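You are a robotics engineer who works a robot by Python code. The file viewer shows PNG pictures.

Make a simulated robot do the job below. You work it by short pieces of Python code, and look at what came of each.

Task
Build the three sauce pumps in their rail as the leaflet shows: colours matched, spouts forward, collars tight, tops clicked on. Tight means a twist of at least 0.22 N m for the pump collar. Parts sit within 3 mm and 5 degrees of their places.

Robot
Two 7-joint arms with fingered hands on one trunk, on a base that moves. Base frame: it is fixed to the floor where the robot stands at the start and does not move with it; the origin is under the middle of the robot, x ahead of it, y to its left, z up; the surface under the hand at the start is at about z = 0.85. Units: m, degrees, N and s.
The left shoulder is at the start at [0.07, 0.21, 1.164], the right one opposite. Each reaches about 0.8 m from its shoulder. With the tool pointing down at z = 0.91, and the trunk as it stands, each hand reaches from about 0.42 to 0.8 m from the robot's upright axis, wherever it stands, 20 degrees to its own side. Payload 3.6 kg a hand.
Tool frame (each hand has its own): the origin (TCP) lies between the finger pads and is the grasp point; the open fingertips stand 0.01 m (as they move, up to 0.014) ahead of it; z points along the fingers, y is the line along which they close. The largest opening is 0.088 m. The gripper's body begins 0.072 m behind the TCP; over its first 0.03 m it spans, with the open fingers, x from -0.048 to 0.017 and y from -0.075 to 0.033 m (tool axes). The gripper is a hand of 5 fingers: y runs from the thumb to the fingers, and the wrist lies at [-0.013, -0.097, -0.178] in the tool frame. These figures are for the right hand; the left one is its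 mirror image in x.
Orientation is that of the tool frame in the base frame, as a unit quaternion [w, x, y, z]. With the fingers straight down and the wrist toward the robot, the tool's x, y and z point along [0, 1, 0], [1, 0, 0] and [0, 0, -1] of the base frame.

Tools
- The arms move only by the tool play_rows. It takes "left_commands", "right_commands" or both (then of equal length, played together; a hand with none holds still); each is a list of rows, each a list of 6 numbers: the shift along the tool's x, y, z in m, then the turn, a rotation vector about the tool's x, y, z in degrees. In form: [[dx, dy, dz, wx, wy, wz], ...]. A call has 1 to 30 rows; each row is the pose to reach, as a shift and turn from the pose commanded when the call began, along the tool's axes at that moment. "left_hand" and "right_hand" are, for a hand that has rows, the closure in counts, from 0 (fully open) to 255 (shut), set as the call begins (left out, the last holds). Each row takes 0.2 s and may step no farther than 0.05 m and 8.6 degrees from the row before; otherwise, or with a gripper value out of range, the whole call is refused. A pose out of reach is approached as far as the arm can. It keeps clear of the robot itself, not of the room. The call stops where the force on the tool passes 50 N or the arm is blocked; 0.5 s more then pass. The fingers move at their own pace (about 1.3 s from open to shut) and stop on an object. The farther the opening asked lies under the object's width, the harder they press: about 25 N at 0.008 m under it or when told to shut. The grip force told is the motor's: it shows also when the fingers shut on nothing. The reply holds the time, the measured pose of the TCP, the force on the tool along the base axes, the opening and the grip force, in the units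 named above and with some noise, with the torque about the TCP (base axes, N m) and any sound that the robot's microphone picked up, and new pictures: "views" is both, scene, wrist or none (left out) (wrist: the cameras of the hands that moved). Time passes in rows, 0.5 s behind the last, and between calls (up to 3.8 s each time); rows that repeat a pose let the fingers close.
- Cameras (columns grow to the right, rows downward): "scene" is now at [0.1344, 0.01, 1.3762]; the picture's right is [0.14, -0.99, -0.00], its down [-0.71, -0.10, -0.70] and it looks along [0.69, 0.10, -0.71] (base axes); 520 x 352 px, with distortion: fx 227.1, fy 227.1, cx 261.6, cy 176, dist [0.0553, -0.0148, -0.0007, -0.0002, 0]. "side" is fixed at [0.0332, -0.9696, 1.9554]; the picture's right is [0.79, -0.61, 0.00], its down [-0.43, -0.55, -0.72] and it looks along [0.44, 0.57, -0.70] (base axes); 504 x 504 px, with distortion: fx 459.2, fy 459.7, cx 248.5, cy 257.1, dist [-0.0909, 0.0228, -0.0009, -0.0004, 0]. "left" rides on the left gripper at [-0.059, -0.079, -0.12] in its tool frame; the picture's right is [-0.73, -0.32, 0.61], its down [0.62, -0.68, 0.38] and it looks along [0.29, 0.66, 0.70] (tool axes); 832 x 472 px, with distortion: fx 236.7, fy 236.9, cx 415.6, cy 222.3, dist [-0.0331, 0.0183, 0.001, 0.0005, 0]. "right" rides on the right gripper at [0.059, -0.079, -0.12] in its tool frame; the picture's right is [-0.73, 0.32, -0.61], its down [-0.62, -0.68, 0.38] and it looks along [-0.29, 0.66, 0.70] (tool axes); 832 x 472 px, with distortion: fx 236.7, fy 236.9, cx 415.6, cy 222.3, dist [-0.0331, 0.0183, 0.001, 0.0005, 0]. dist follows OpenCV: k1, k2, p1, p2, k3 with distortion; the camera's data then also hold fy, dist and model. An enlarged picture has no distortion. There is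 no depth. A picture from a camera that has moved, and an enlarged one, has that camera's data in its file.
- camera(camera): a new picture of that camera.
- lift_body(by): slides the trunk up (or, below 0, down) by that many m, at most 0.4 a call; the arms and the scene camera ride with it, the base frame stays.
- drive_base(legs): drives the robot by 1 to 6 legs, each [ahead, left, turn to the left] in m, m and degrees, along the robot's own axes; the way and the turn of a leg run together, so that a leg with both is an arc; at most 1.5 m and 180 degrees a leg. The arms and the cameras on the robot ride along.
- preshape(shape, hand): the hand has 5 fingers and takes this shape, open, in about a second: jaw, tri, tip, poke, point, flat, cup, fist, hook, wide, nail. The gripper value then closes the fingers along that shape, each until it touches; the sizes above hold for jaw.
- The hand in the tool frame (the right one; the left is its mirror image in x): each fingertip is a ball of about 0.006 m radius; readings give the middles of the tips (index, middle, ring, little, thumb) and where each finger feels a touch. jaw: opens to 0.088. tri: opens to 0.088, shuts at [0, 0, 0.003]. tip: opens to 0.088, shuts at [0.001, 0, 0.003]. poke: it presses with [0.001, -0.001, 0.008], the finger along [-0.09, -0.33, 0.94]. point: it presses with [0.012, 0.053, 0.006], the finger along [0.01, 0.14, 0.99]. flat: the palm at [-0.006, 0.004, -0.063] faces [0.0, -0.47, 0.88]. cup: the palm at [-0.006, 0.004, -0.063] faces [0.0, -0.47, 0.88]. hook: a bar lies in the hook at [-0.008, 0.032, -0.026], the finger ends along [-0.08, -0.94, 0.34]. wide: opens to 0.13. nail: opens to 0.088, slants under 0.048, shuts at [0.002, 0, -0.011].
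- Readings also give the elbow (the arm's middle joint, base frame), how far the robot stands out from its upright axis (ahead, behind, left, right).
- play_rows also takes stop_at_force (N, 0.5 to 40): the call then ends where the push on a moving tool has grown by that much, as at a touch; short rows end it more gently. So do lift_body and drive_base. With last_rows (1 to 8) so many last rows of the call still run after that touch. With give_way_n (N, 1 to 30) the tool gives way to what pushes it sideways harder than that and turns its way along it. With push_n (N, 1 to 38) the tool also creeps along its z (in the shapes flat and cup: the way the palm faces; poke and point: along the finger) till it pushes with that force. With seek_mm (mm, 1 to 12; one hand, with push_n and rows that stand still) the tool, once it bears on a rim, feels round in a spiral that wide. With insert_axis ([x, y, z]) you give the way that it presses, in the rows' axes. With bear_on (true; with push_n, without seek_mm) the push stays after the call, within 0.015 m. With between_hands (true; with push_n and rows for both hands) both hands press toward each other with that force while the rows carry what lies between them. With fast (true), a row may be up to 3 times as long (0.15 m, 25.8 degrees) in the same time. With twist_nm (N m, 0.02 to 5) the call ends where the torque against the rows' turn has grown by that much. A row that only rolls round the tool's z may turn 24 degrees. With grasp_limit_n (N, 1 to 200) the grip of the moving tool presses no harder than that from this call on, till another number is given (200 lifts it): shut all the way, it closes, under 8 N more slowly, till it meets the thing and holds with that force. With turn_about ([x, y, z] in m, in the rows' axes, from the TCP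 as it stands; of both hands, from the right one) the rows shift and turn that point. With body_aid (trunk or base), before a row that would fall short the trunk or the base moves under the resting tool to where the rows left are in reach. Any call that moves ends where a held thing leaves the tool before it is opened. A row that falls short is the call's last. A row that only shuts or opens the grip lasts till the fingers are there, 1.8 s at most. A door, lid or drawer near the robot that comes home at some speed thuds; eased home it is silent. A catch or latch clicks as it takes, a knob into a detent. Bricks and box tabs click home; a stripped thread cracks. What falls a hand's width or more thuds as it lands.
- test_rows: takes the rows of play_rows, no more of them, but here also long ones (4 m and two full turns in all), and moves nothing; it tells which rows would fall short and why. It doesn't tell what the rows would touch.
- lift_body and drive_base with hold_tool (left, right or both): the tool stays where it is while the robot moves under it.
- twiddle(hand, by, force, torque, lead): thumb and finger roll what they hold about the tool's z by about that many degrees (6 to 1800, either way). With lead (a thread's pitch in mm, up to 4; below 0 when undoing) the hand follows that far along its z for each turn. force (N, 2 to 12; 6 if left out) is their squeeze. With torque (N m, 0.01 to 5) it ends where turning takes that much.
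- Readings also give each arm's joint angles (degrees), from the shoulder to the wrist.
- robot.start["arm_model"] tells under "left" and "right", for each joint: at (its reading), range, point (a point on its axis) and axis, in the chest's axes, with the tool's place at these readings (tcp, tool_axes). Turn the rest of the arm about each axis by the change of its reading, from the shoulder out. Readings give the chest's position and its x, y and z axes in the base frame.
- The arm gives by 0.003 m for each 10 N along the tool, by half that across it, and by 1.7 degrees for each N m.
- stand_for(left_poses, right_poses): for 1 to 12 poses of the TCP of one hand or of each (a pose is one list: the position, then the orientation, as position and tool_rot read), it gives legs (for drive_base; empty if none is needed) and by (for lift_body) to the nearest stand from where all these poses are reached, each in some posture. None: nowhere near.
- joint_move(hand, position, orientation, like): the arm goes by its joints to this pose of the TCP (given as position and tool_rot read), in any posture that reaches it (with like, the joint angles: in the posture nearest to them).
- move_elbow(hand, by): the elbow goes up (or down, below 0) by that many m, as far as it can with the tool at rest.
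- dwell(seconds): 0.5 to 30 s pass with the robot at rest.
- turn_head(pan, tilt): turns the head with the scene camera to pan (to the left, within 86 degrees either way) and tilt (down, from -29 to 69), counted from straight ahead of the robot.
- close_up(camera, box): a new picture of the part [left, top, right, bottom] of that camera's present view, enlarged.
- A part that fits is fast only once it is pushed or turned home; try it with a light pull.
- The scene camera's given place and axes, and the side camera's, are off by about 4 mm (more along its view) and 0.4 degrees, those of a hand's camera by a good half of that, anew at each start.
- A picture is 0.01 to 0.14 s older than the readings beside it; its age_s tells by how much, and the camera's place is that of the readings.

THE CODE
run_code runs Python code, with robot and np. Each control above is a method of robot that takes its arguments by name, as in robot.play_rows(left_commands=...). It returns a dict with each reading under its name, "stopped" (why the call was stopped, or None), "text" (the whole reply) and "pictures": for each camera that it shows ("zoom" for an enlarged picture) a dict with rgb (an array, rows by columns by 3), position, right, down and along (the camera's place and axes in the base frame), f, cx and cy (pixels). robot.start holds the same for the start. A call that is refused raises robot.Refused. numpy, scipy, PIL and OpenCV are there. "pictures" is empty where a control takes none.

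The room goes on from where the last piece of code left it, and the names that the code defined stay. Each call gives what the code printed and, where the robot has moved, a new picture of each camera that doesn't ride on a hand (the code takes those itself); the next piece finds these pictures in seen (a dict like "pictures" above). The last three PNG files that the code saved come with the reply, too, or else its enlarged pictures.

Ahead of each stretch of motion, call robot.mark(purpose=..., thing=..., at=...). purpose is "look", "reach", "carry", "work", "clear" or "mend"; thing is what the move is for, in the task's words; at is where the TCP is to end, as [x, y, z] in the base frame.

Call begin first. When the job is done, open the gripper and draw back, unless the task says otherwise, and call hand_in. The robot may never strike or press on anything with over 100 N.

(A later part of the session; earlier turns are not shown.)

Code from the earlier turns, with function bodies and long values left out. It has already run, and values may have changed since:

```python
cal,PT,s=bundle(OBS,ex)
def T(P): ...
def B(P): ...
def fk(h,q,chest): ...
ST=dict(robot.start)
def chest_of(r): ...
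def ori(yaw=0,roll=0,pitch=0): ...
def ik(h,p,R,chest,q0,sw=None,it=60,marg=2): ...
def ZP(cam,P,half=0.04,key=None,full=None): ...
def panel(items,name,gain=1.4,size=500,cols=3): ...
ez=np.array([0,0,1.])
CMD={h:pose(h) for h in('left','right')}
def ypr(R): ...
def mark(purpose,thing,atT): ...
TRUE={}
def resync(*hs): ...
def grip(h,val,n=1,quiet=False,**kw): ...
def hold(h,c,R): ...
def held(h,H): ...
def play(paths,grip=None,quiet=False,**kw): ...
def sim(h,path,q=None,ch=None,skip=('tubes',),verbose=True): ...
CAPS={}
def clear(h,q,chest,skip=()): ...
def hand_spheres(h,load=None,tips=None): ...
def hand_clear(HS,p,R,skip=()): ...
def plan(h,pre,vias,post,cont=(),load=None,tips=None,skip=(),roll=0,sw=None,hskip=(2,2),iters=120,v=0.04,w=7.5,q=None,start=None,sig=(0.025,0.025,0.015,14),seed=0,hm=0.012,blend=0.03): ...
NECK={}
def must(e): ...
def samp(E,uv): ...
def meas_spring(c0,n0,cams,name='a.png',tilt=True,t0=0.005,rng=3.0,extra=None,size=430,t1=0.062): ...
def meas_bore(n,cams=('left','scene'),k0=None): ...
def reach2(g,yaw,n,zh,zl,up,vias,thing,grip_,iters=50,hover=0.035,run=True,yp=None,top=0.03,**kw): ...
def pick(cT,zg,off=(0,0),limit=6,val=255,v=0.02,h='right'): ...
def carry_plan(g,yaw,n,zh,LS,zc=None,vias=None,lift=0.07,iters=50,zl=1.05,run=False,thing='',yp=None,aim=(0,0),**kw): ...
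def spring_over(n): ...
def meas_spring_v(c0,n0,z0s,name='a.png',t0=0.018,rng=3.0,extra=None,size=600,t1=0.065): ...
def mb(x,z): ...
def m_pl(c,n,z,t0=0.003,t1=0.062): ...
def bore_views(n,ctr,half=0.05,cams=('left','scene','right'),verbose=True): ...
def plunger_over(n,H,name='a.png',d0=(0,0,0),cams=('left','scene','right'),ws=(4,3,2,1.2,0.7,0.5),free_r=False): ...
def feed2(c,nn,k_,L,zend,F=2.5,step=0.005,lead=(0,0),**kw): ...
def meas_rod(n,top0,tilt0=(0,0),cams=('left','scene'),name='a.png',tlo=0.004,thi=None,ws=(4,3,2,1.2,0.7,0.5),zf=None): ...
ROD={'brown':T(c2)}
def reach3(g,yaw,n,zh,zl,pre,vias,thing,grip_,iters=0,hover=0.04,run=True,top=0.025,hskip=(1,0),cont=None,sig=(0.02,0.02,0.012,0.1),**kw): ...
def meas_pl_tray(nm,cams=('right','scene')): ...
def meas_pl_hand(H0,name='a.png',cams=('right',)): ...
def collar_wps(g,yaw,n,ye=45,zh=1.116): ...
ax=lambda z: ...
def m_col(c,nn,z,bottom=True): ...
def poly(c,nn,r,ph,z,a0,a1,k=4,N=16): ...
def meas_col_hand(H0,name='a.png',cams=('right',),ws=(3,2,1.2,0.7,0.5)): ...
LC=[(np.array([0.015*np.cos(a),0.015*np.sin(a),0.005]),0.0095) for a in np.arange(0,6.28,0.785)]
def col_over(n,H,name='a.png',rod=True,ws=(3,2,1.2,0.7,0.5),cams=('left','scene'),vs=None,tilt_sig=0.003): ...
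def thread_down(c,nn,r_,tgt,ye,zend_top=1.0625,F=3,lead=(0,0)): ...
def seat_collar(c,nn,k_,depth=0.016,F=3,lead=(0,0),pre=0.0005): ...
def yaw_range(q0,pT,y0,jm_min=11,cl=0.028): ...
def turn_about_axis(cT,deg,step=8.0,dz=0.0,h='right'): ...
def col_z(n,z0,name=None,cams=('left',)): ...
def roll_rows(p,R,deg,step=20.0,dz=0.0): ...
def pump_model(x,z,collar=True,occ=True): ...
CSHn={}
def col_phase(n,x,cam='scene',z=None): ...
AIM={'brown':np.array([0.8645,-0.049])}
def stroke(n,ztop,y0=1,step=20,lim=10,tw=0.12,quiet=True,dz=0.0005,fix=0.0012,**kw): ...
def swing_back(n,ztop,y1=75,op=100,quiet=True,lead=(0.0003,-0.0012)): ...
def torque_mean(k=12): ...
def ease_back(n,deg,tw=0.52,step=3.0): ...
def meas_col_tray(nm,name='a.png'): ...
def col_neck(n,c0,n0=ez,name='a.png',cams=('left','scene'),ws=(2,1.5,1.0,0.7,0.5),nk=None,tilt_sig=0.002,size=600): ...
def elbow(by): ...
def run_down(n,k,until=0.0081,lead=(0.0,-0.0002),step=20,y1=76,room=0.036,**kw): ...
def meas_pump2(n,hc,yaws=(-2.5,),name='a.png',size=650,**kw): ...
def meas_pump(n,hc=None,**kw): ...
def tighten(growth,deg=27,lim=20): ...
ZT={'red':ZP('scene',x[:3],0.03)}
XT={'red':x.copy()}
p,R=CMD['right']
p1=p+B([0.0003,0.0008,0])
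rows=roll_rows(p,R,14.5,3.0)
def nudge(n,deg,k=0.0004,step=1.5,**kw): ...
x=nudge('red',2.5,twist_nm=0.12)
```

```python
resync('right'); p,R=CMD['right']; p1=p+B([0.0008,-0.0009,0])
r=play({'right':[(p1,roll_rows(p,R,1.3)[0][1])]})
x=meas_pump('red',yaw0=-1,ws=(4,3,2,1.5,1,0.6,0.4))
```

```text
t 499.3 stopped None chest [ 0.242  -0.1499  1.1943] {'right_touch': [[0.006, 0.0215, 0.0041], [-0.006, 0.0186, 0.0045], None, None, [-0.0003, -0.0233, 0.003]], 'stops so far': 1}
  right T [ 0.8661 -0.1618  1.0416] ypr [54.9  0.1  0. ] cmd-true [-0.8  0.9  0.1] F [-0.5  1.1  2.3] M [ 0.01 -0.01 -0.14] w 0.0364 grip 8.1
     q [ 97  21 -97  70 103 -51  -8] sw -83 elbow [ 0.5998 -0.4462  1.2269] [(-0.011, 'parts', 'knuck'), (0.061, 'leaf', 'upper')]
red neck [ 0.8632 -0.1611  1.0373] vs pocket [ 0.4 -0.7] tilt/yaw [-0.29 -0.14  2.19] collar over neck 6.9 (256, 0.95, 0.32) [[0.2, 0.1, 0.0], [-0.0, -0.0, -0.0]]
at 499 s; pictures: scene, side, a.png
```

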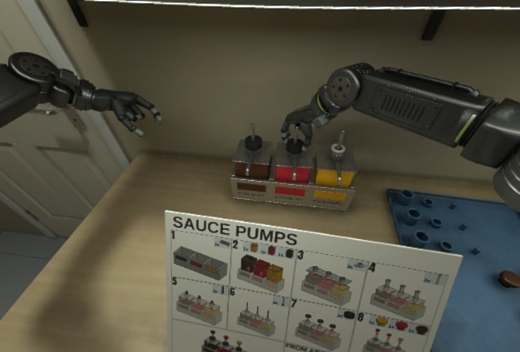

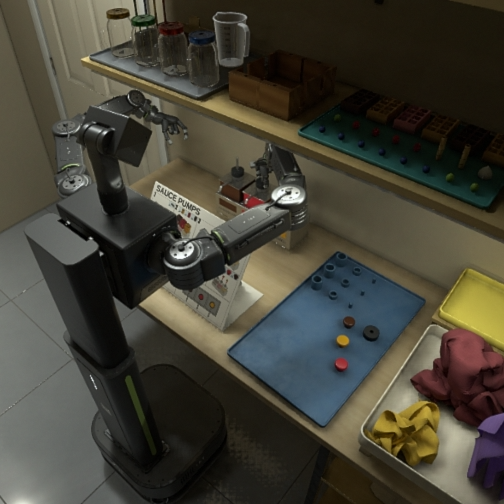

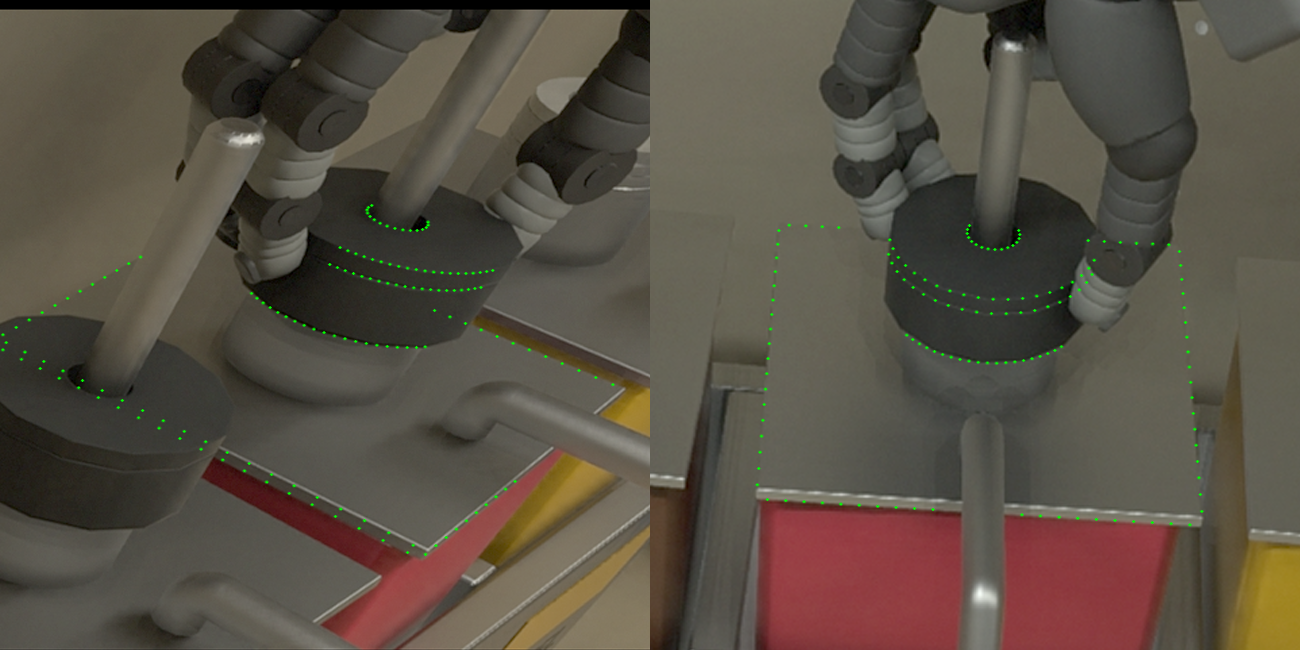

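```python
mark('clear','collar of the strawberry pump',T(CMD['right'][0])); r=grip('right',85,quiet=True)
x=meas_pump('red',yaw0=2); z1=ZP('scene',x[:3],0.03); print(col_phase('red',x,z=z1))
panel([(ZT['red'],XT['red'][:3]-0.002*ez,0.028,[]),(z1,x[:3]-0.002*ez,0.028,[])],'b.png',size=700,gain=2.0)
```

```text
red neck [ 0.8631 -0.1612  1.0372] vs pocket [ 0.3 -0.7] tilt/yaw [-0.32 -0.15  2.08] collar over neck 6.89 (255, 0.93, 0.36) [[0.1, 0.4, -0.7], [-0.0, -0.0, -0.0]]
(np.float64(16.0), np.float32(1.03))
at 501 s; pictures: scene, side, a.png, b.png
```

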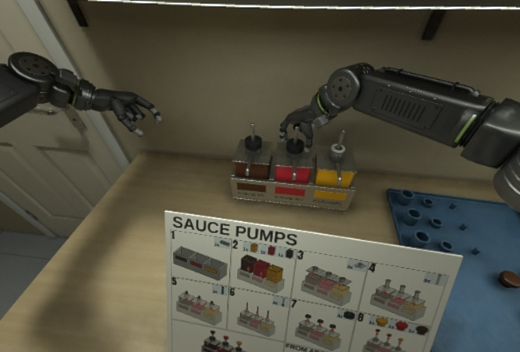

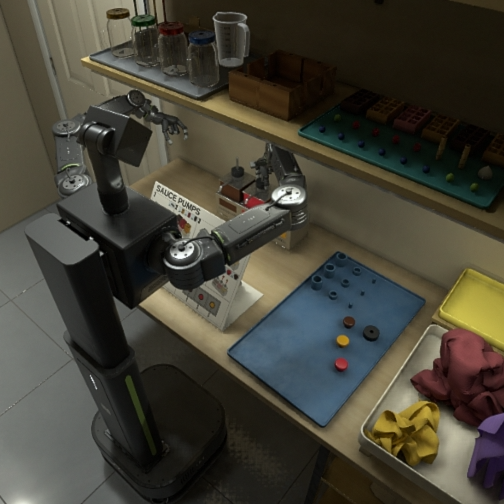

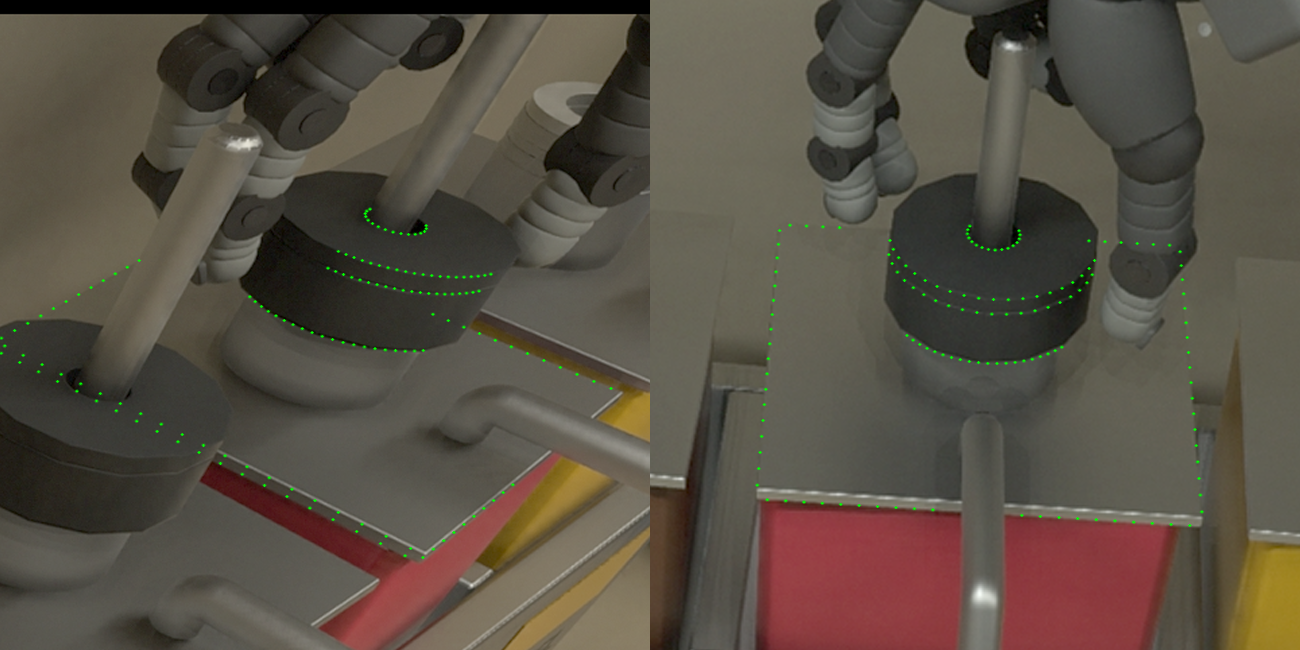

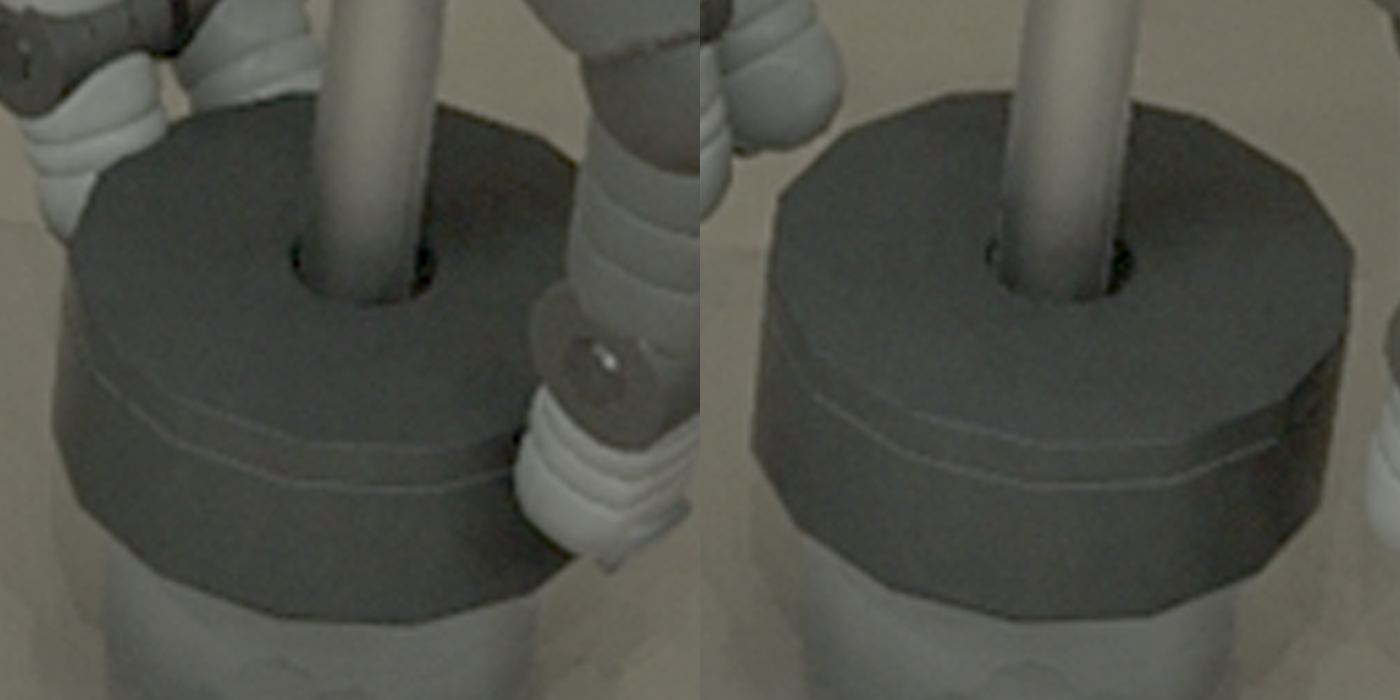

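```python
NECK['red']=np.r_[T(x[:3])[:2],1.0373]; CAPS['Pred']=(*NECK['red'][:2],1.0,1.0443-0.0234*0.6,0.0234); CAPS['Rred']=(*NECK['red'][:2],1.04,1.091,0.0047)
p,R=TRUE['right']; p=T(p)
pre=[(p+[-0.001,0,0.035],ori(54)),(np.r_[p[:2]+[-0.002,-0.001],1.108],ori(52)),(np.r_[p[:2]+[-0.033,-0.03],1.116],ori(48))]
g=np.r_[T(PT['cC'])[:2],0.871]
for yaw in(0,10):
  for vias in ([[0.78,-0.33,1.09,38],[0.72,-0.55,0.99,18]],):
    PR,e=reach3(g,yaw,'yellow',1.116,1.05,pre,vias,'collar',85,run=False,hskip=(0,0),hover=0.028,top=0.04,cont=collar_wps(g,yaw,'yellow',ye=50)[:-1],skip=('parts','cC'))
    q,W=sim('right',PR,skip=('parts',))
for pp,R in PR: print(T(pp),np.round(ypr(R),1),hand_clear(hand_spheres('right'),pp,R,('cC',)))
```

```text
plan right rows 20 arm (0.03, 'led', 'link4', 2) hand (0.008, 'Rred') jm 21 J6 minJ2 21 err 0.0 dq 10 end sw 75 [  98   96 -119   87  100  -33  -15] vias [[0.78, -0.33, 1.09, 38.0], [0.72, -0.55, 0.99, 18.0]]
  sim right rows 20 worst (0.03, 'led', 'link4', 2) jmargin 24.9 J6 minJ2 21 err 0.0 end q [  99   96 -120   87  100  -33  -15] sw -75 elbow [ 0.3039 -0.667   1.1808]
  plan right rows 20 arm (0.03, 'led', 'link4', 2) hand (0.008, 'Rred') jm 21 J6 minJ2 21 err 0.0 dq 10 end sw 73 [  99   94 -120   82  116  -36  -37] vias [[0.78, -0.33, 1.09, 38.0], [0.72, -0.55, 0.99, 18.0]]
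  sim right rows 20 worst (0.03, 'led', 'link4', 2) jmargin 24.9 J6 minJ2 21 err 0.0 end q [  99   94 -120   82  116  -36  -37] sw -73 elbow [ 0.313  -0.667   1.1818]
[ 0.8642 -0.1616  1.0609] [54.4  0.   0. ] (0.01375355982065599, 'Pred')
[ 0.8614 -0.1639  1.0992] [52.4  0.   0. ] (0.020714136243320472, 'Rred')
[ 0.8395 -0.1851  1.1137] [49.  0.  0.] (0.008093165496211138, 'Rred')
[ 0.8216 -0.2188  1.1109] [46.  0.  0.] (0.02639605162073585, 'Rred')
[ 0.8079 -0.2553  1.104 ] [43.4  0.   0. ] (0.030046803917115145, 'Ryellow')
[ 0.7943 -0.2918  1.0972] [40.8  0.   0. ] (0.023172843040929817, 'Ryellow')
[ 0.7811 -0.3282  1.0893] [38.1  0.   0. ] (0.0454672225566515, 'Ryellow')
[ 0.7709 -0.3635  1.0748] [35.  0.  0.] (0.05935547141265165, 'jars')
[ 0.7613 -0.3986  1.0588] [31.8  0.   0. ] (0.06755367559944536, 'jars')
[ 0.7517 -0.4337  1.0429] [28.6  0.   0. ] (0.09314915589242834, 'jars')
[ 0.7421 -0.4688  1.0269] [25.4  0.   0. ] (0.12450037281157128, 'h0')
[ 0.7326 -0.5039  1.0109] [22.2  0.   0. ] (0.11053378952917689, 'h1')
[ 0.723  -0.539   0.9951] [19.  0.  0.] (0.09719124037615073, 'h0')
[ 0.7121 -0.5751  0.9827] [16.8  0.   0. ] (0.09855251493021691, 'h0')
[ 0.7006 -0.6116  0.972 ] [15.2  0.   0. ] (0.08606128551459649, 'kb')
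[ 0.6892 -0.6482  0.9613] [13.5  0.   0. ] (0.0697349634846598, 'kb')
[ 0.6777 -0.6847  0.9506] [11.8  0.   0. ] (0.06786629012740214, 'kb')
[ 0.6672 -0.718   0.9374] [10.3  0.   0. ] (0.0657864723439861, 'table')
[ 0.6652 -0.7245  0.9128] [10.  0.  0.] (0.04124946236559152, 'table')
[ 0.6652 -0.7245  0.899 ] [10.  0.  0.] (0.027400000000000042, 'table')
at 501 s; pictures: none, as the robot has not moved
```

```python
yaw=5
PR,e=reach3(g,yaw,'yellow',1.116,1.05,pre,[[0.78,-0.33,1.09,38],[0.72,-0.55,0.99,18]],'collar for the caramel pump',85,run=True,hskip=(0,0),hover=0.028,top=0.04,cont=collar_wps(g,yaw,'yellow',ye=50)[:-1],skip=('parts','cC'))
c=meas_col_tray('cC')
```

```text
plan right rows 20 arm (0.03, 'led', 'link4', 2) hand (0.008, 'Rred') jm 21 J6 minJ2 21 err 0.0 dq 10 end sw 74 [  99   95 -120   85  108  -34  -27] vias [[0.78, -0.33, 1.09, 38.0], [0.72, -0.55, 0.99, 18.0]]
t 506.4 stopped None chest [ 0.2412 -0.152   1.1922] {'stops so far': 1}
  right T [ 0.6675 -0.7256  0.8975] ypr [ 5.2 -0.1 -0.2] cmd-true [-2.3  1.1  1.5] F [0.  1.  0.3] M [-0.02  0.02 -0.02] w 0.0601 grip 0.1
     q [  95   95 -116   85  108  -34  -26] sw -74 elbow [ 0.3045 -0.6714  1.1785] [(0.046, 'tub', 'wrist'), (0.058, 'parts', 'knuck')]
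cC [ 0.665  -0.7244  0.8724] (89, 1.0, 0.33) tool [ 1.4 -2.5 25.1]
at 506 s; pictures: scene, side, a.png
```

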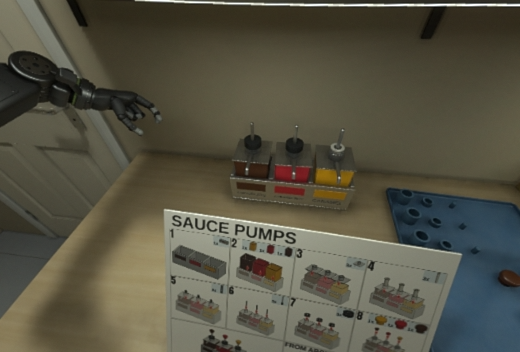

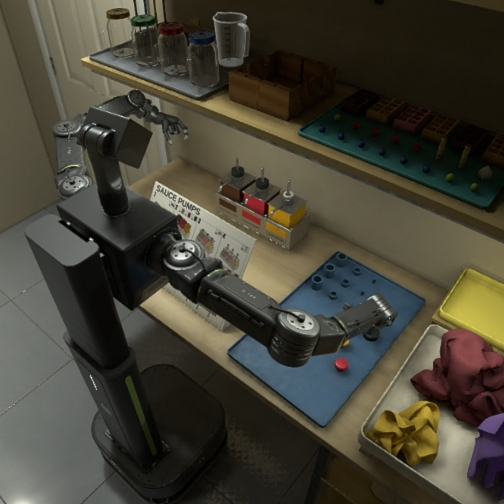

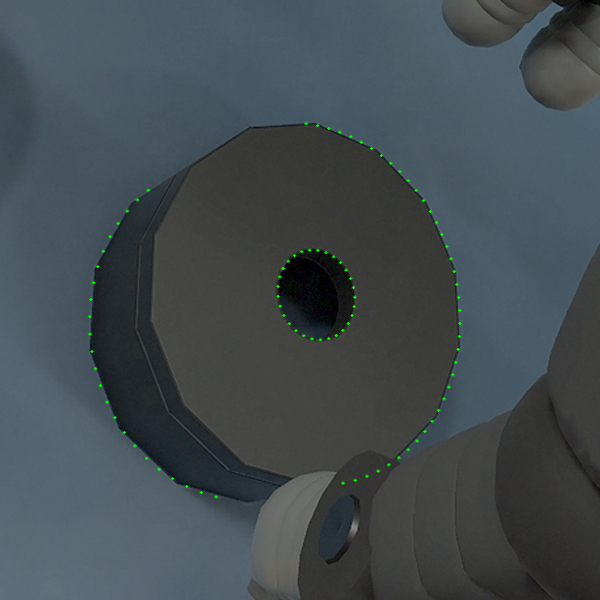

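```python
r=pick(T(c),0.870,off=(0.0003,0),limit=10); CAPS.pop('cC')
HC_=hold('right',c,np.eye(3)); HC_=meas_col_hand((np.array([0.0003,0.0,HC_[0][2]]),HC_[1]))
p,R=TRUE['right']; g=T(p); resync('right'); pk=ROD['yellow'][:2]; ye=50; y=ypr(R)[0]
PR,e=plan('right',[(g+[0,0,0.025],ori(y)),(g+[0.004,0.006,0.05],ori(y+1))],[[0.76,-0.50,1.04,27]],[(np.r_[pk+[-0.022,-0.05],1.118],ori(ye-7)),(np.r_[pk+[0,-0.001],1.118],ori(ye))],cont=[(np.r_[pk,1.05],ori(ye+20))],load=LC,hskip=(2,1),iters=0,blend=0.02,skip=('parts',))
for pp,R in PR: print(T(pp),np.round(ypr(R),1),hand_clear(hand_spheres('right',LC),pp,R))
```

```text
t 509.0 stopped None chest [ 0.2412 -0.152   1.1922] {'left_mean force': [-0.01, 0.17, 0.08], 'right_mean force': [0.08, 0.11, 0.19], 'right_touch': [[0.0068, 0.0205, 0.0032], [-0.0058, 0.0214, 0.0035], None, None, [-0.0002, -0.0226, 0.003]], 'stops so far': 1}
  right T [ 0.665  -0.7239  0.871 ] ypr [ 5.1 -0.  -0.3] cmd-true [ 0.  -0.8 -1. ] F [-1.1 -0.8  0. ] M [0.   0.   0.01] w 0.0387 grip 9.9
     q [  92   93 -120   84  113  -28  -30] sw -69 elbow [ 0.3154 -0.6674  1.178 ] [(0.03, 'parts', 'knuck'), (0.041, 'table', 'knuck')]
collar top in tool [-0.  -0.3 -2.3] tilt [-0.09 -0.99] (78, 0.97, 0.19)
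  plan right rows 16 arm (0.031, 'bracket', 'wrist', 13) hand (0.008, 'Ryellow') jm 17 J6 minJ2 32 err 0.0 dq 7 end sw 86 [104  35 -95  74 108 -60 -12] vias [[0.76, -0.5, 1.04, 27.0]]
[ 0.6655 -0.7231  0.8913] [ 5.3 -0.  -0.1] (0.016813915093549965, 'table')
[ 0.6725 -0.7093  0.9244] [6.9 0.  0. ] (0.04377828861083793, 'kb')
[ 0.6858 -0.6776  0.943 ] [10.  0.  0.] (0.05130197901649546, 'kb')
[ 0.6994 -0.645   0.9608] [13.1  0.   0. ] (0.07025013221882531, 'kb')
[ 0.713  -0.6124  0.9786] [16.2  0.   0. ] (0.09618762281848026, 'kb')
[ 0.7267 -0.5798  0.9964] [19.4  0.   0. ] (0.10993763479225685, 'h0')
[ 0.7403 -0.5471  1.0143] [22.5  0.   0. ] (0.11297398886530297, 'h0')
[ 0.7539 -0.5145  1.0321] [25.6  0.   0. ] (0.12606732881522628, 'h0')
[ 0.7682 -0.4813  1.0481] [28.7  0.   0. ] (0.1407766702842337, 'jars')
[ 0.7829 -0.4475  1.0628] [31.7  0.   0. ] (0.11231037918502104, 'jars')
[ 0.7977 -0.4138  1.0775] [34.7  0.   0. ] (0.09113160770091272, 'jars')
[ 0.8125 -0.3801  1.0922] [37.7  0.   0. ] (0.07328741679786487, 'Ryellow')
[ 0.8272 -0.3463  1.1069] [40.7  0.   0. ] (0.045801099442687496, 'Ryellow')
[ 0.8425 -0.3118  1.1175] [44.3  0.   0. ] (0.018080728721932837, 'Ryellow')
[ 0.8547 -0.2845  1.118 ] [48.2  0.   0. ] (0.008357924386611043, 'Ryellow')
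[ 0.8604 -0.2717  1.118 ] [50.  0.  0.] (0.011879018434231439, 'Ryellow')
at 509 s; pictures: scene, side, a.png
```

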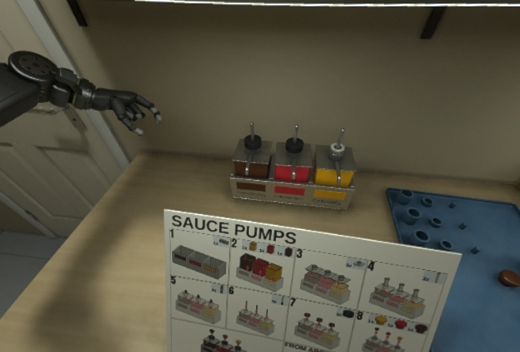

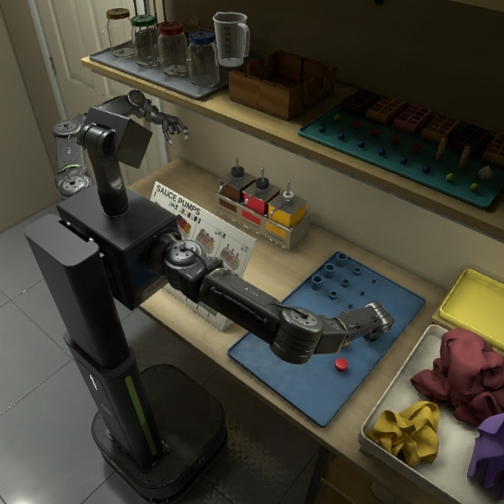

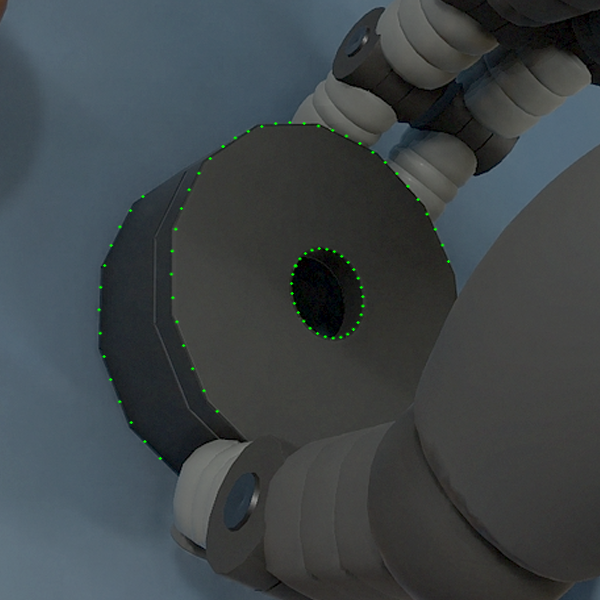

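```python
must(e); mark('carry','collar onto the caramel pump',np.r_[pk,1.049]); play({'right':PR})
HC_=meas_col_hand(HC_,name=None)
c,nn,r_,k0=col_over('yellow',HC_)
```

```text
t 513.5 stopped None chest [ 0.2413 -0.1501  1.1949] {'right_touch': [[0.0075, 0.0209, 0.0029], [-0.0055, 0.0198, 0.0025], None, None, [0.0007, -0.0243, 0.0018]], 'stops so far': 1}
  right T [ 0.8606 -0.272   1.1193] ypr [50.1 -0.2  0.2] cmd-true [-0.2  0.3 -1.3] F [-0.3  0.3 -0.8] M [ 0.01  0.01 -0.04] w 0.0376 grip 10.3
     q [106  36 -96  76 108 -59 -12] sw -84 elbow [ 0.5646 -0.5165  1.2664] [(0.029, 'shelf', 'wrist'), (0.033, 'led', 'link4')]
collar top in tool [ 0.3 -0.2 -2.2] tilt [0.19 0.58] (77, 0.94, 0.21)
collar top [ 0.8581 -0.2728  1.1232] vs held [-2.2 -0.9  1.7] tilt [0.7  0.94] hole-rod [-2.3 -1.9 28.1] rod-bore [-1.   0.4] (185, 0.98, 0.2)
at 514 s; pictures: scene, side, a.png
```

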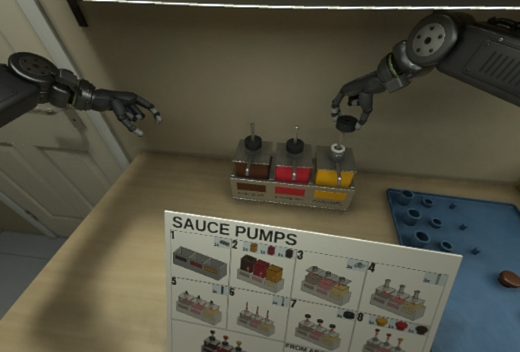

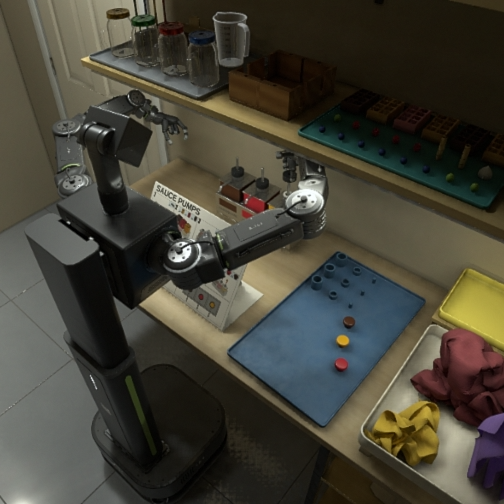

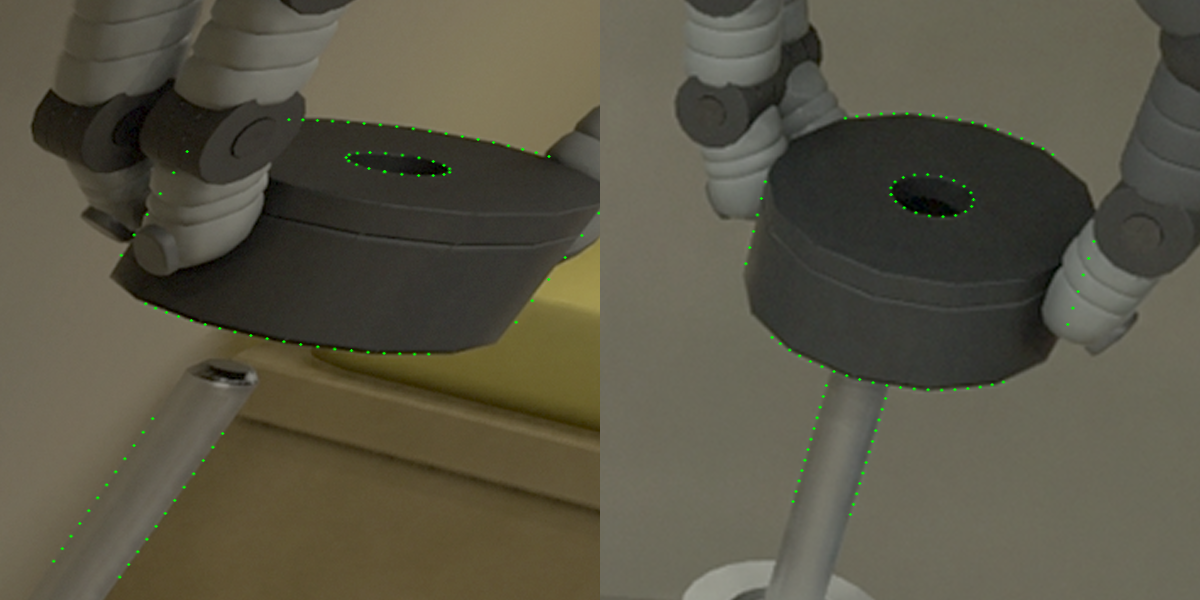

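```python
r,HC_=thread_down(c,nn,r_,NECK['yellow'][:2]+[-0.0005,-0.0003],72)
c0,Rh=held('right',HC_); HC2=meas_col_hand((HC_[0]*0+[0.0003,-0.0002,-0.0025],HC_[1]),name=None); n0=held('right',HC2)[1][:,2]
c,nn,k_=col_neck('yellow',c0+B([0.0005,-0.0005,-0.0005]),n0)
```

```text
sim right rows 13 worst (0.034, 'shelf', 'wrist', 0) jmargin 16.1 J6 minJ2 32 err 0.0 end q [ 94  32 -90  64 118 -65 -45] sw -90 elbow [ 0.5818 -0.4973  1.2165]
t 516.6 stopped None chest [ 0.2412 -0.1498  1.194 ] {'right_touch': [[0.0063, 0.0206, 0.0035], [-0.007, 0.0201, 0.0021], None, None, [0.0009, -0.0241, 0.0021]], 'stops so far': 1}
  right T [ 0.8633 -0.2706  1.0572] ypr [71.9  0.2 -1.1] cmd-true [0.1 0.3 1.4] F [0.8 0.5 0.5] M [ 0.02 -0.01 -0.02] w 0.0382 grip 10.1
     q [ 94  32 -90  65 118 -65 -44] sw -90 elbow [ 0.5799 -0.5005  1.2163] [(-0.0, 'parts', 'knuck'), (0.08, 'leaf', 'upper')]
collar top in tool [ 0.5 -0.6 -2.7] tilt [ 0.11 -0.9 ] (66, 0.95, 0.3)
collar top [ 0.863  -0.2725  1.0601] tilt [ 1.29 -0.26] bottom-neck [-0.02 -1.01  4.76] neck [ 0.8626 -0.2714  1.0373] (218, 0.91, 0.35) [[-0.1, -0.1, 0.3], [0.1, 0.0, 0.1]]
at 517 s; pictures: scene, side, a.png
```

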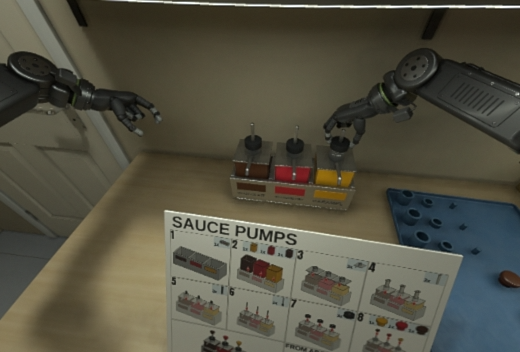

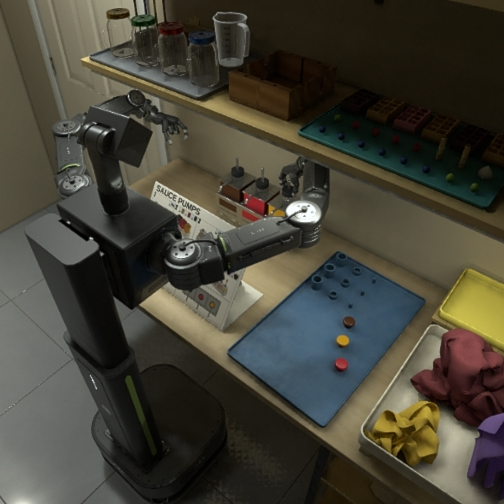

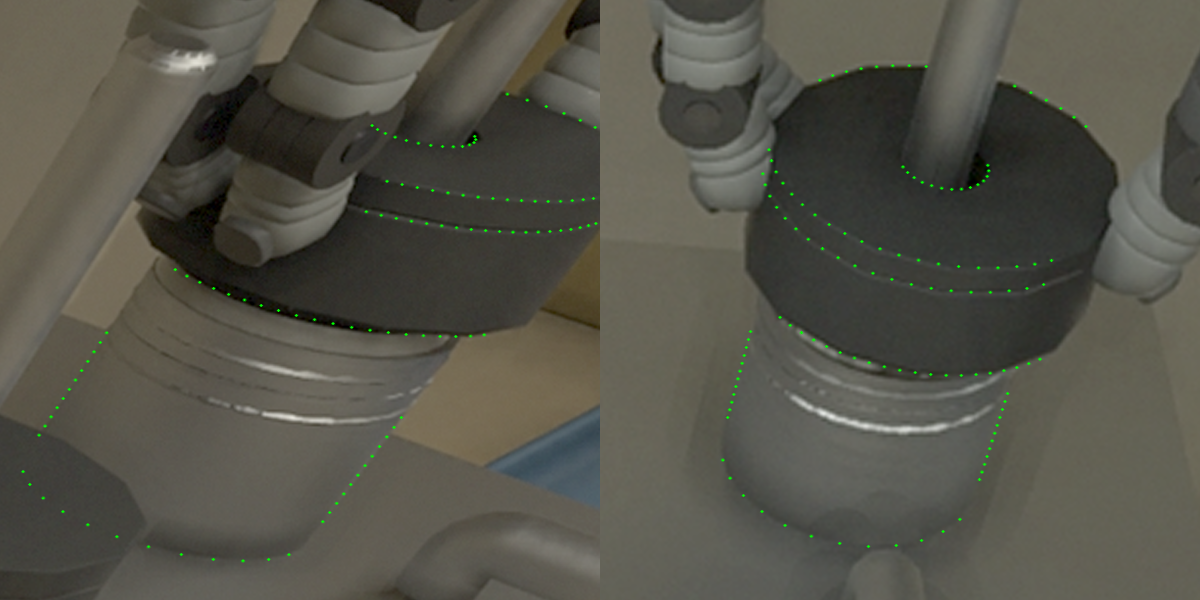

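```python
nn=(nn+n0)/np.linalg.norm(nn+n0)
r,HC_=seat_collar(c,nn,k_,depth=0.014,pre=0.0)
c0,Rh=held('right',HC_)
c,nn,k_=col_neck('yellow',c0,Rh[:,2])
print(yaw_range(np.array(ST['right_joint angles'],float),T(TRUE['right'][0]),72))
```

```text
t 518.4 stopped stopped in row 6 (right hand): the force on the tool changed by as much as was asked; the commanded pose now lies on the row's line, as far along as the tool got chest [ 0.2409 -0.1498  1.1938] {'right_touch': [[0.0066, 0.0206, 0.0033], [-0.0064, 0.0199, 0.0028], None, None, [0.0, -0.0237, 0.0037]], 'stops so far': 1, 'stopped in row 6 (right hand)': "the force on the tool changed by as much as was asked; the commanded pose now lies on the row's line, as far along as the tool got"}
  right T [ 0.8623 -0.2692  1.0492] ypr [71.8 -0.4 -0.7] cmd-true [0. 0. 0.] F [-1.  -0.3  0.4] M [-0.03  0.01  0.  ] w 0.0381 grip 9.7
     q [ 95  32 -92  66 118 -63 -44] sw -88 elbow [ 0.579  -0.5019  1.2137] [(-0.006, 'parts', 'knuck'), (0.074, 'jars', 'knuck')]
collar top [ 0.8624 -0.2715  1.053 ] tilt [ 0.65 -0.14] bottom-neck [-0.26  0.06 -2.36] neck [ 0.8625 -0.2715  1.0373] (223, 0.95, 0.36) [[-0.1, -0.5, 0.9], [0.1, 0.1, 0.0]]
[(76, ((0.067, 'leaf'), 'J6:11')), (-20, ((0.027, 'led'), 'J6:10'))]
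at 518 s; pictures: scene, side, a.png
```

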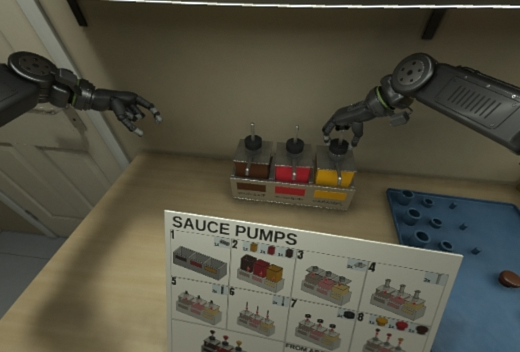

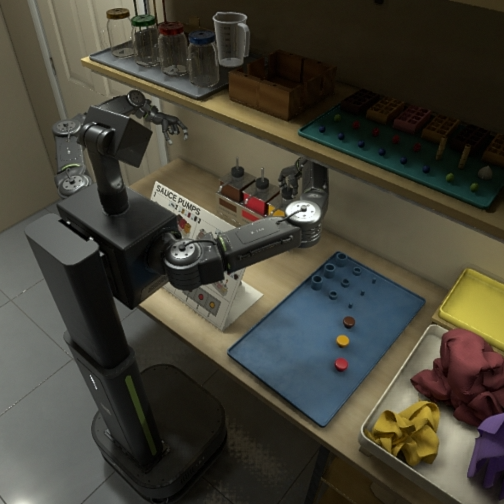

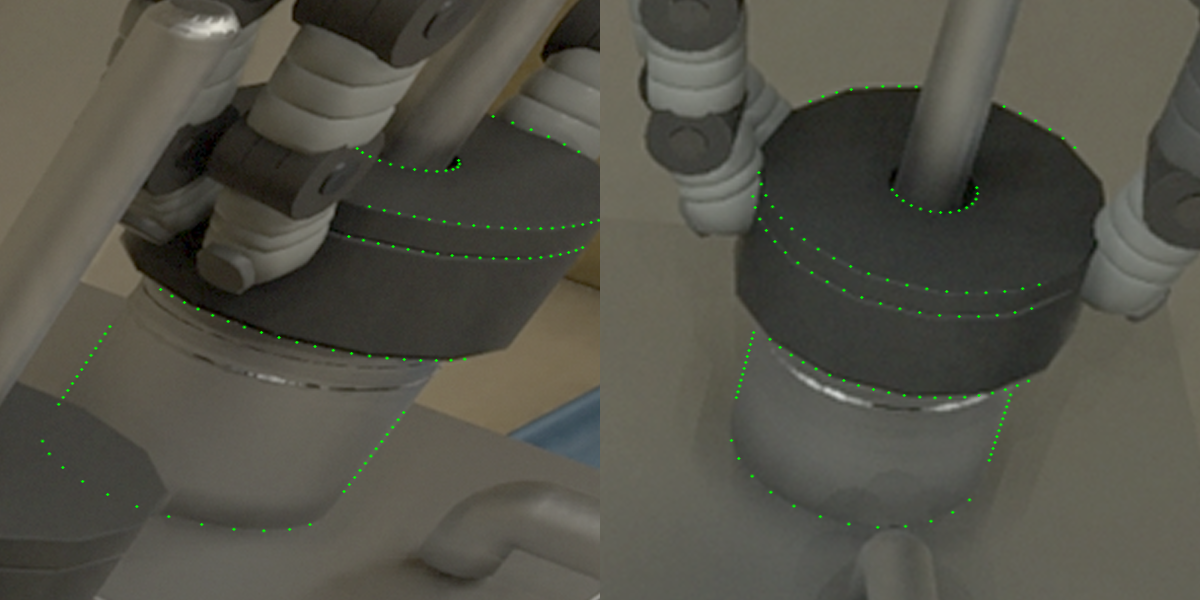

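```python
mark('work','collar of the caramel pump',np.r_[T(k_)[:2],1.042])
resync('right'); p,R=CMD['right']; path=roll_rows(p,R,-9-ypr(R)[0],12)
q,W=sim('right',path,skip=('parts',))
if W[0]<0.03: raise RuntimeError
r=play({'right':path},push_n=3,twist_nm=0.15)
AIM['yellow']=np.array([0.8632,-0.2703]); CSHn['yellow']['left']=B([0.0015,-0.0003,0.0008])
r=swing_back('yellow',1.0521,y1=73,lead=(0,-0.0002),quiet=False)
x=meas_pump('yellow',hc=0.0152)
```

```text
sim right rows 7 worst (0.029, 'led', 'link4', 6) jmargin 20.5 J6 minJ2 28 err 0.0 end q [ 113   28 -118   89   74  -61   78] sw -64 elbow [ 0.5722 -0.4795  1.2942]
Traceback (most recent call last):
  File "code206", line 5, in <module>
    if W[0]<0.03: raise RuntimeError
                  ^^^^^^^^^^^^^^^^^^
RuntimeError
at 518 s; pictures: none, as the robot has not moved
```

```python
resync('right'); p,R=CMD['right']; path=roll_rows(p,R,0-ypr(R)[0],12)
q,W=sim('right',path,skip=('parts',))
if W[0]<0.03: raise RuntimeError
r=play({'right':path},push_n=3,twist_nm=0.15)
AIM['yellow']=np.array([0.8632,-0.2703]); CSHn['yellow']['left']=B([0.0015,-0.0003,0.0008])
r=swing_back('yellow',1.0521,y1=71,lead=(0,-0.0002),quiet=False)
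x=meas_pump('yellow',hc=0.0152)
ch=chest_of(ST); qn=np.array(ST['right_joint angles'],float); pT=T(TRUE['right'][0])
for sw in(88,92,96,100):
    q0=ik('right',B(pT),ori(71),ch,qn,-sw,it=100)[0]; q=q0.copy(); o=[]
    for y in np.arange(66,-15,-5):
        q=ik('right',B(pT),ori(y),ch,q,None,marg=0.5)[0]
        if y in(1,-4,-9): o.append((int(y),round(q[5]),clear('right',q,ch,('parts',))['led'][0]))
    print(sw,round(fk('right',q0,ch)[2][3][2],3),round(q0[5]),o)
```

```text
sim right rows 6 worst (0.034, 'led', 'link4', 5) jmargin 25.5 J6 minJ2 30 err 0.0 end q [ 113   30 -117   90   75  -55   68] sw -65 elbow [ 0.568  -0.4916  1.2898]
t 520.3 stopped None chest [ 0.2419 -0.15    1.1944] {'right_touch': [[0.0066, 0.0203, 0.0034], [-0.006, 0.0198, 0.0024], None, None, [-0.0012, -0.0242, 0.0018]], 'stops so far': 1}
  right T [ 0.8617 -0.2689  1.0501] ypr [-0.1  1.  -1. ] cmd-true [0. 0. 0.] F [ 0.1 -1.   2.7] M [-0.02  0.02  0.02] w 0.0375 grip 9.9
     q [ 108   32 -110   91   71  -60   68] sw -72 elbow [ 0.5679 -0.5042  1.2703] [(-0.009, 'parts', 'knuck'), (0.047, 'led', 'link4')]
t 522.7 stopped None chest [ 0.2425 -0.1497  1.1939] {'stops so far': 1}
  right T [ 0.865  -0.2703  1.0461] ypr [71.2 -0.1  0.4] cmd-true [-1.8 -0.2  3.2] F [0.  1.  0.1] M [-0.02  0.02 -0.05] w 0.0539 grip 0.0
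     q [ 94  32 -90  65 116 -65 -43] sw -90 elbow [ 0.5805 -0.5001  1.2104] [(-0.006, 'parts', 'knuck'), (0.07, 'jars', 'knuck')]
yellow neck [ 0.8605 -0.2696  1.0374] vs pocket [-2.1  1.2] tilt/yaw [-0.24 -0.08 -1.64] collar over neck 15.28 (254, 0.9, 0.34) [[0.0, 0.5, 0.1], [-0.0, -0.0, 0.1]]
88 1.214 -63 [(1, -56, 0.037), (-4, -59, 0.035), (-9, -61, 0.033)]
92 1.205 -65 [(1, -61, 0.056), (-4, -64, 0.054), (-9, -67, 0.052)]
96 1.196 -67 [(1, -65, 0.072), (-4, -68, 0.071), (-9, -71, 0.069)]
100 1.186 -69 [(1, -69, 0.087), (-4, -72, 0.086), (-9, -75, 0.085)]
at 523 s; pictures: scene, side, a.png
```

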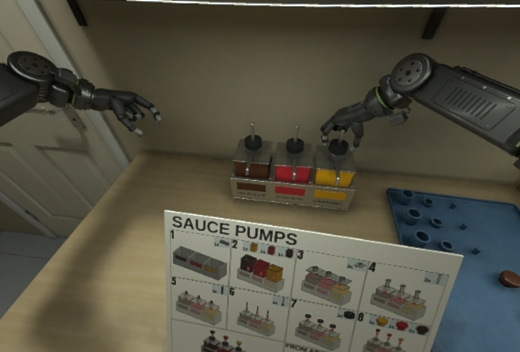

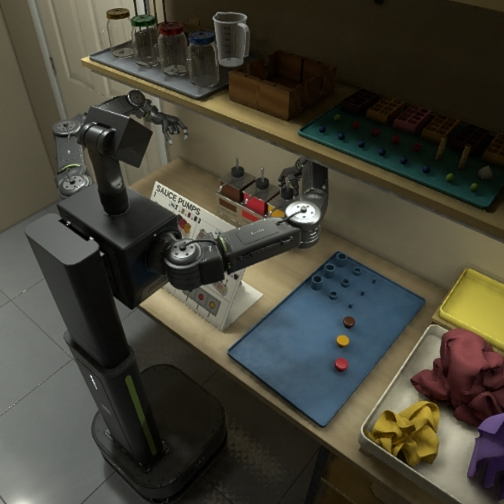

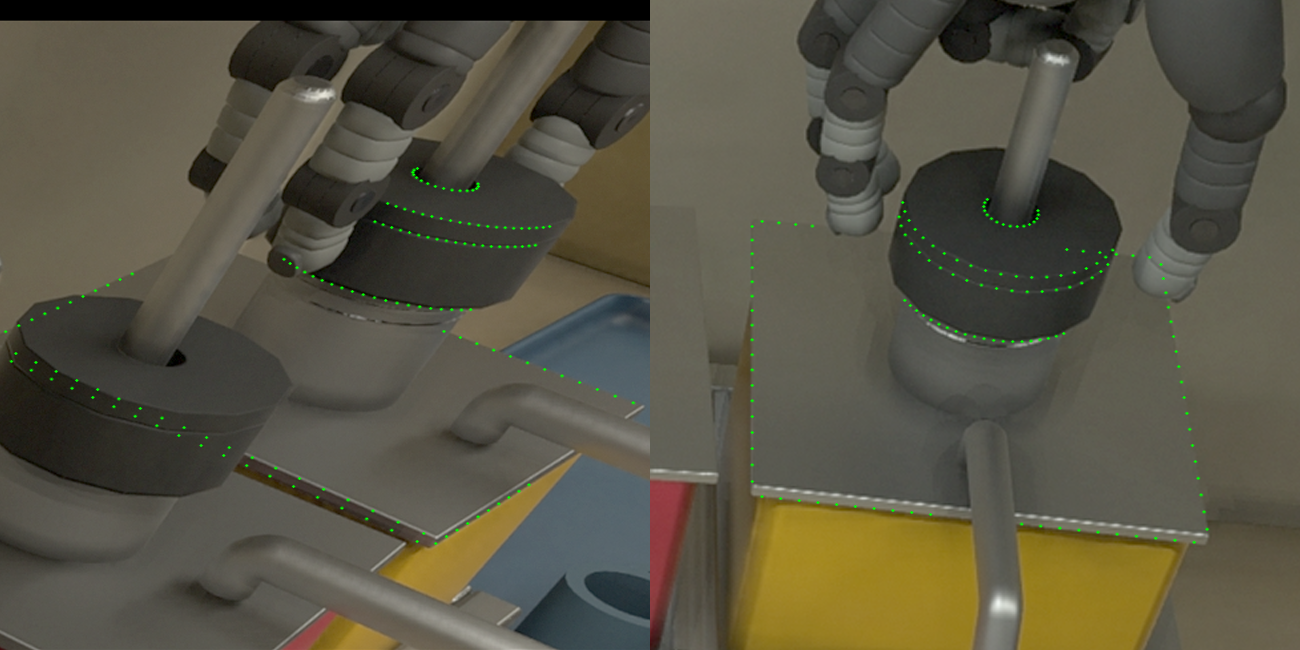

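```python
AIM['yellow']=np.array([0.8636,-0.2706])
r=run_down('yellow',6,y0=-5,y1=72,room=0.037)
```

```text
stroke 525.2 None [ 0.8621 -0.2712  1.0491] [-0.1 -0.8 -2.2] 0.0 9.8 [111, 30, -114, 91, 72, -62, 73] led 0.038
   back [ 0.8627 -0.2709  1.0499] [95, 32, -92, 65, 119, -64, -45] None
yellow neck [ 0.8621 -0.2677  1.0374] vs pocket [-0.5  3. ] tilt/yaw [-0.26 -0.09 -1.16] collar over neck 14.83 (250, 0.92, 0.39) [[0.3, -0.2, 0.7], [-0.0, 0.0, 0.1]]
stroke 529.9 None [ 0.8634 -0.2704  1.0485] [-0.1  0.  -0.7] 0.02 9.9 [112, 29, -116, 90, 73, -60, 73] led 0.033
   back [ 0.8627 -0.2685  1.0483] [95, 32, -93, 65, 120, -64, -45] None
yellow neck [ 0.8653 -0.2673  1.0374] vs pocket [2.7 3.4] tilt/yaw [-0.28 -0.09 -0.8 ] collar over neck 14.25 (260, 0.9, 0.43) [[0.2, 0.5, 0.9], [0.0, 0.0, 0.1]]
at 532 s; pictures: scene, side, a.png
```

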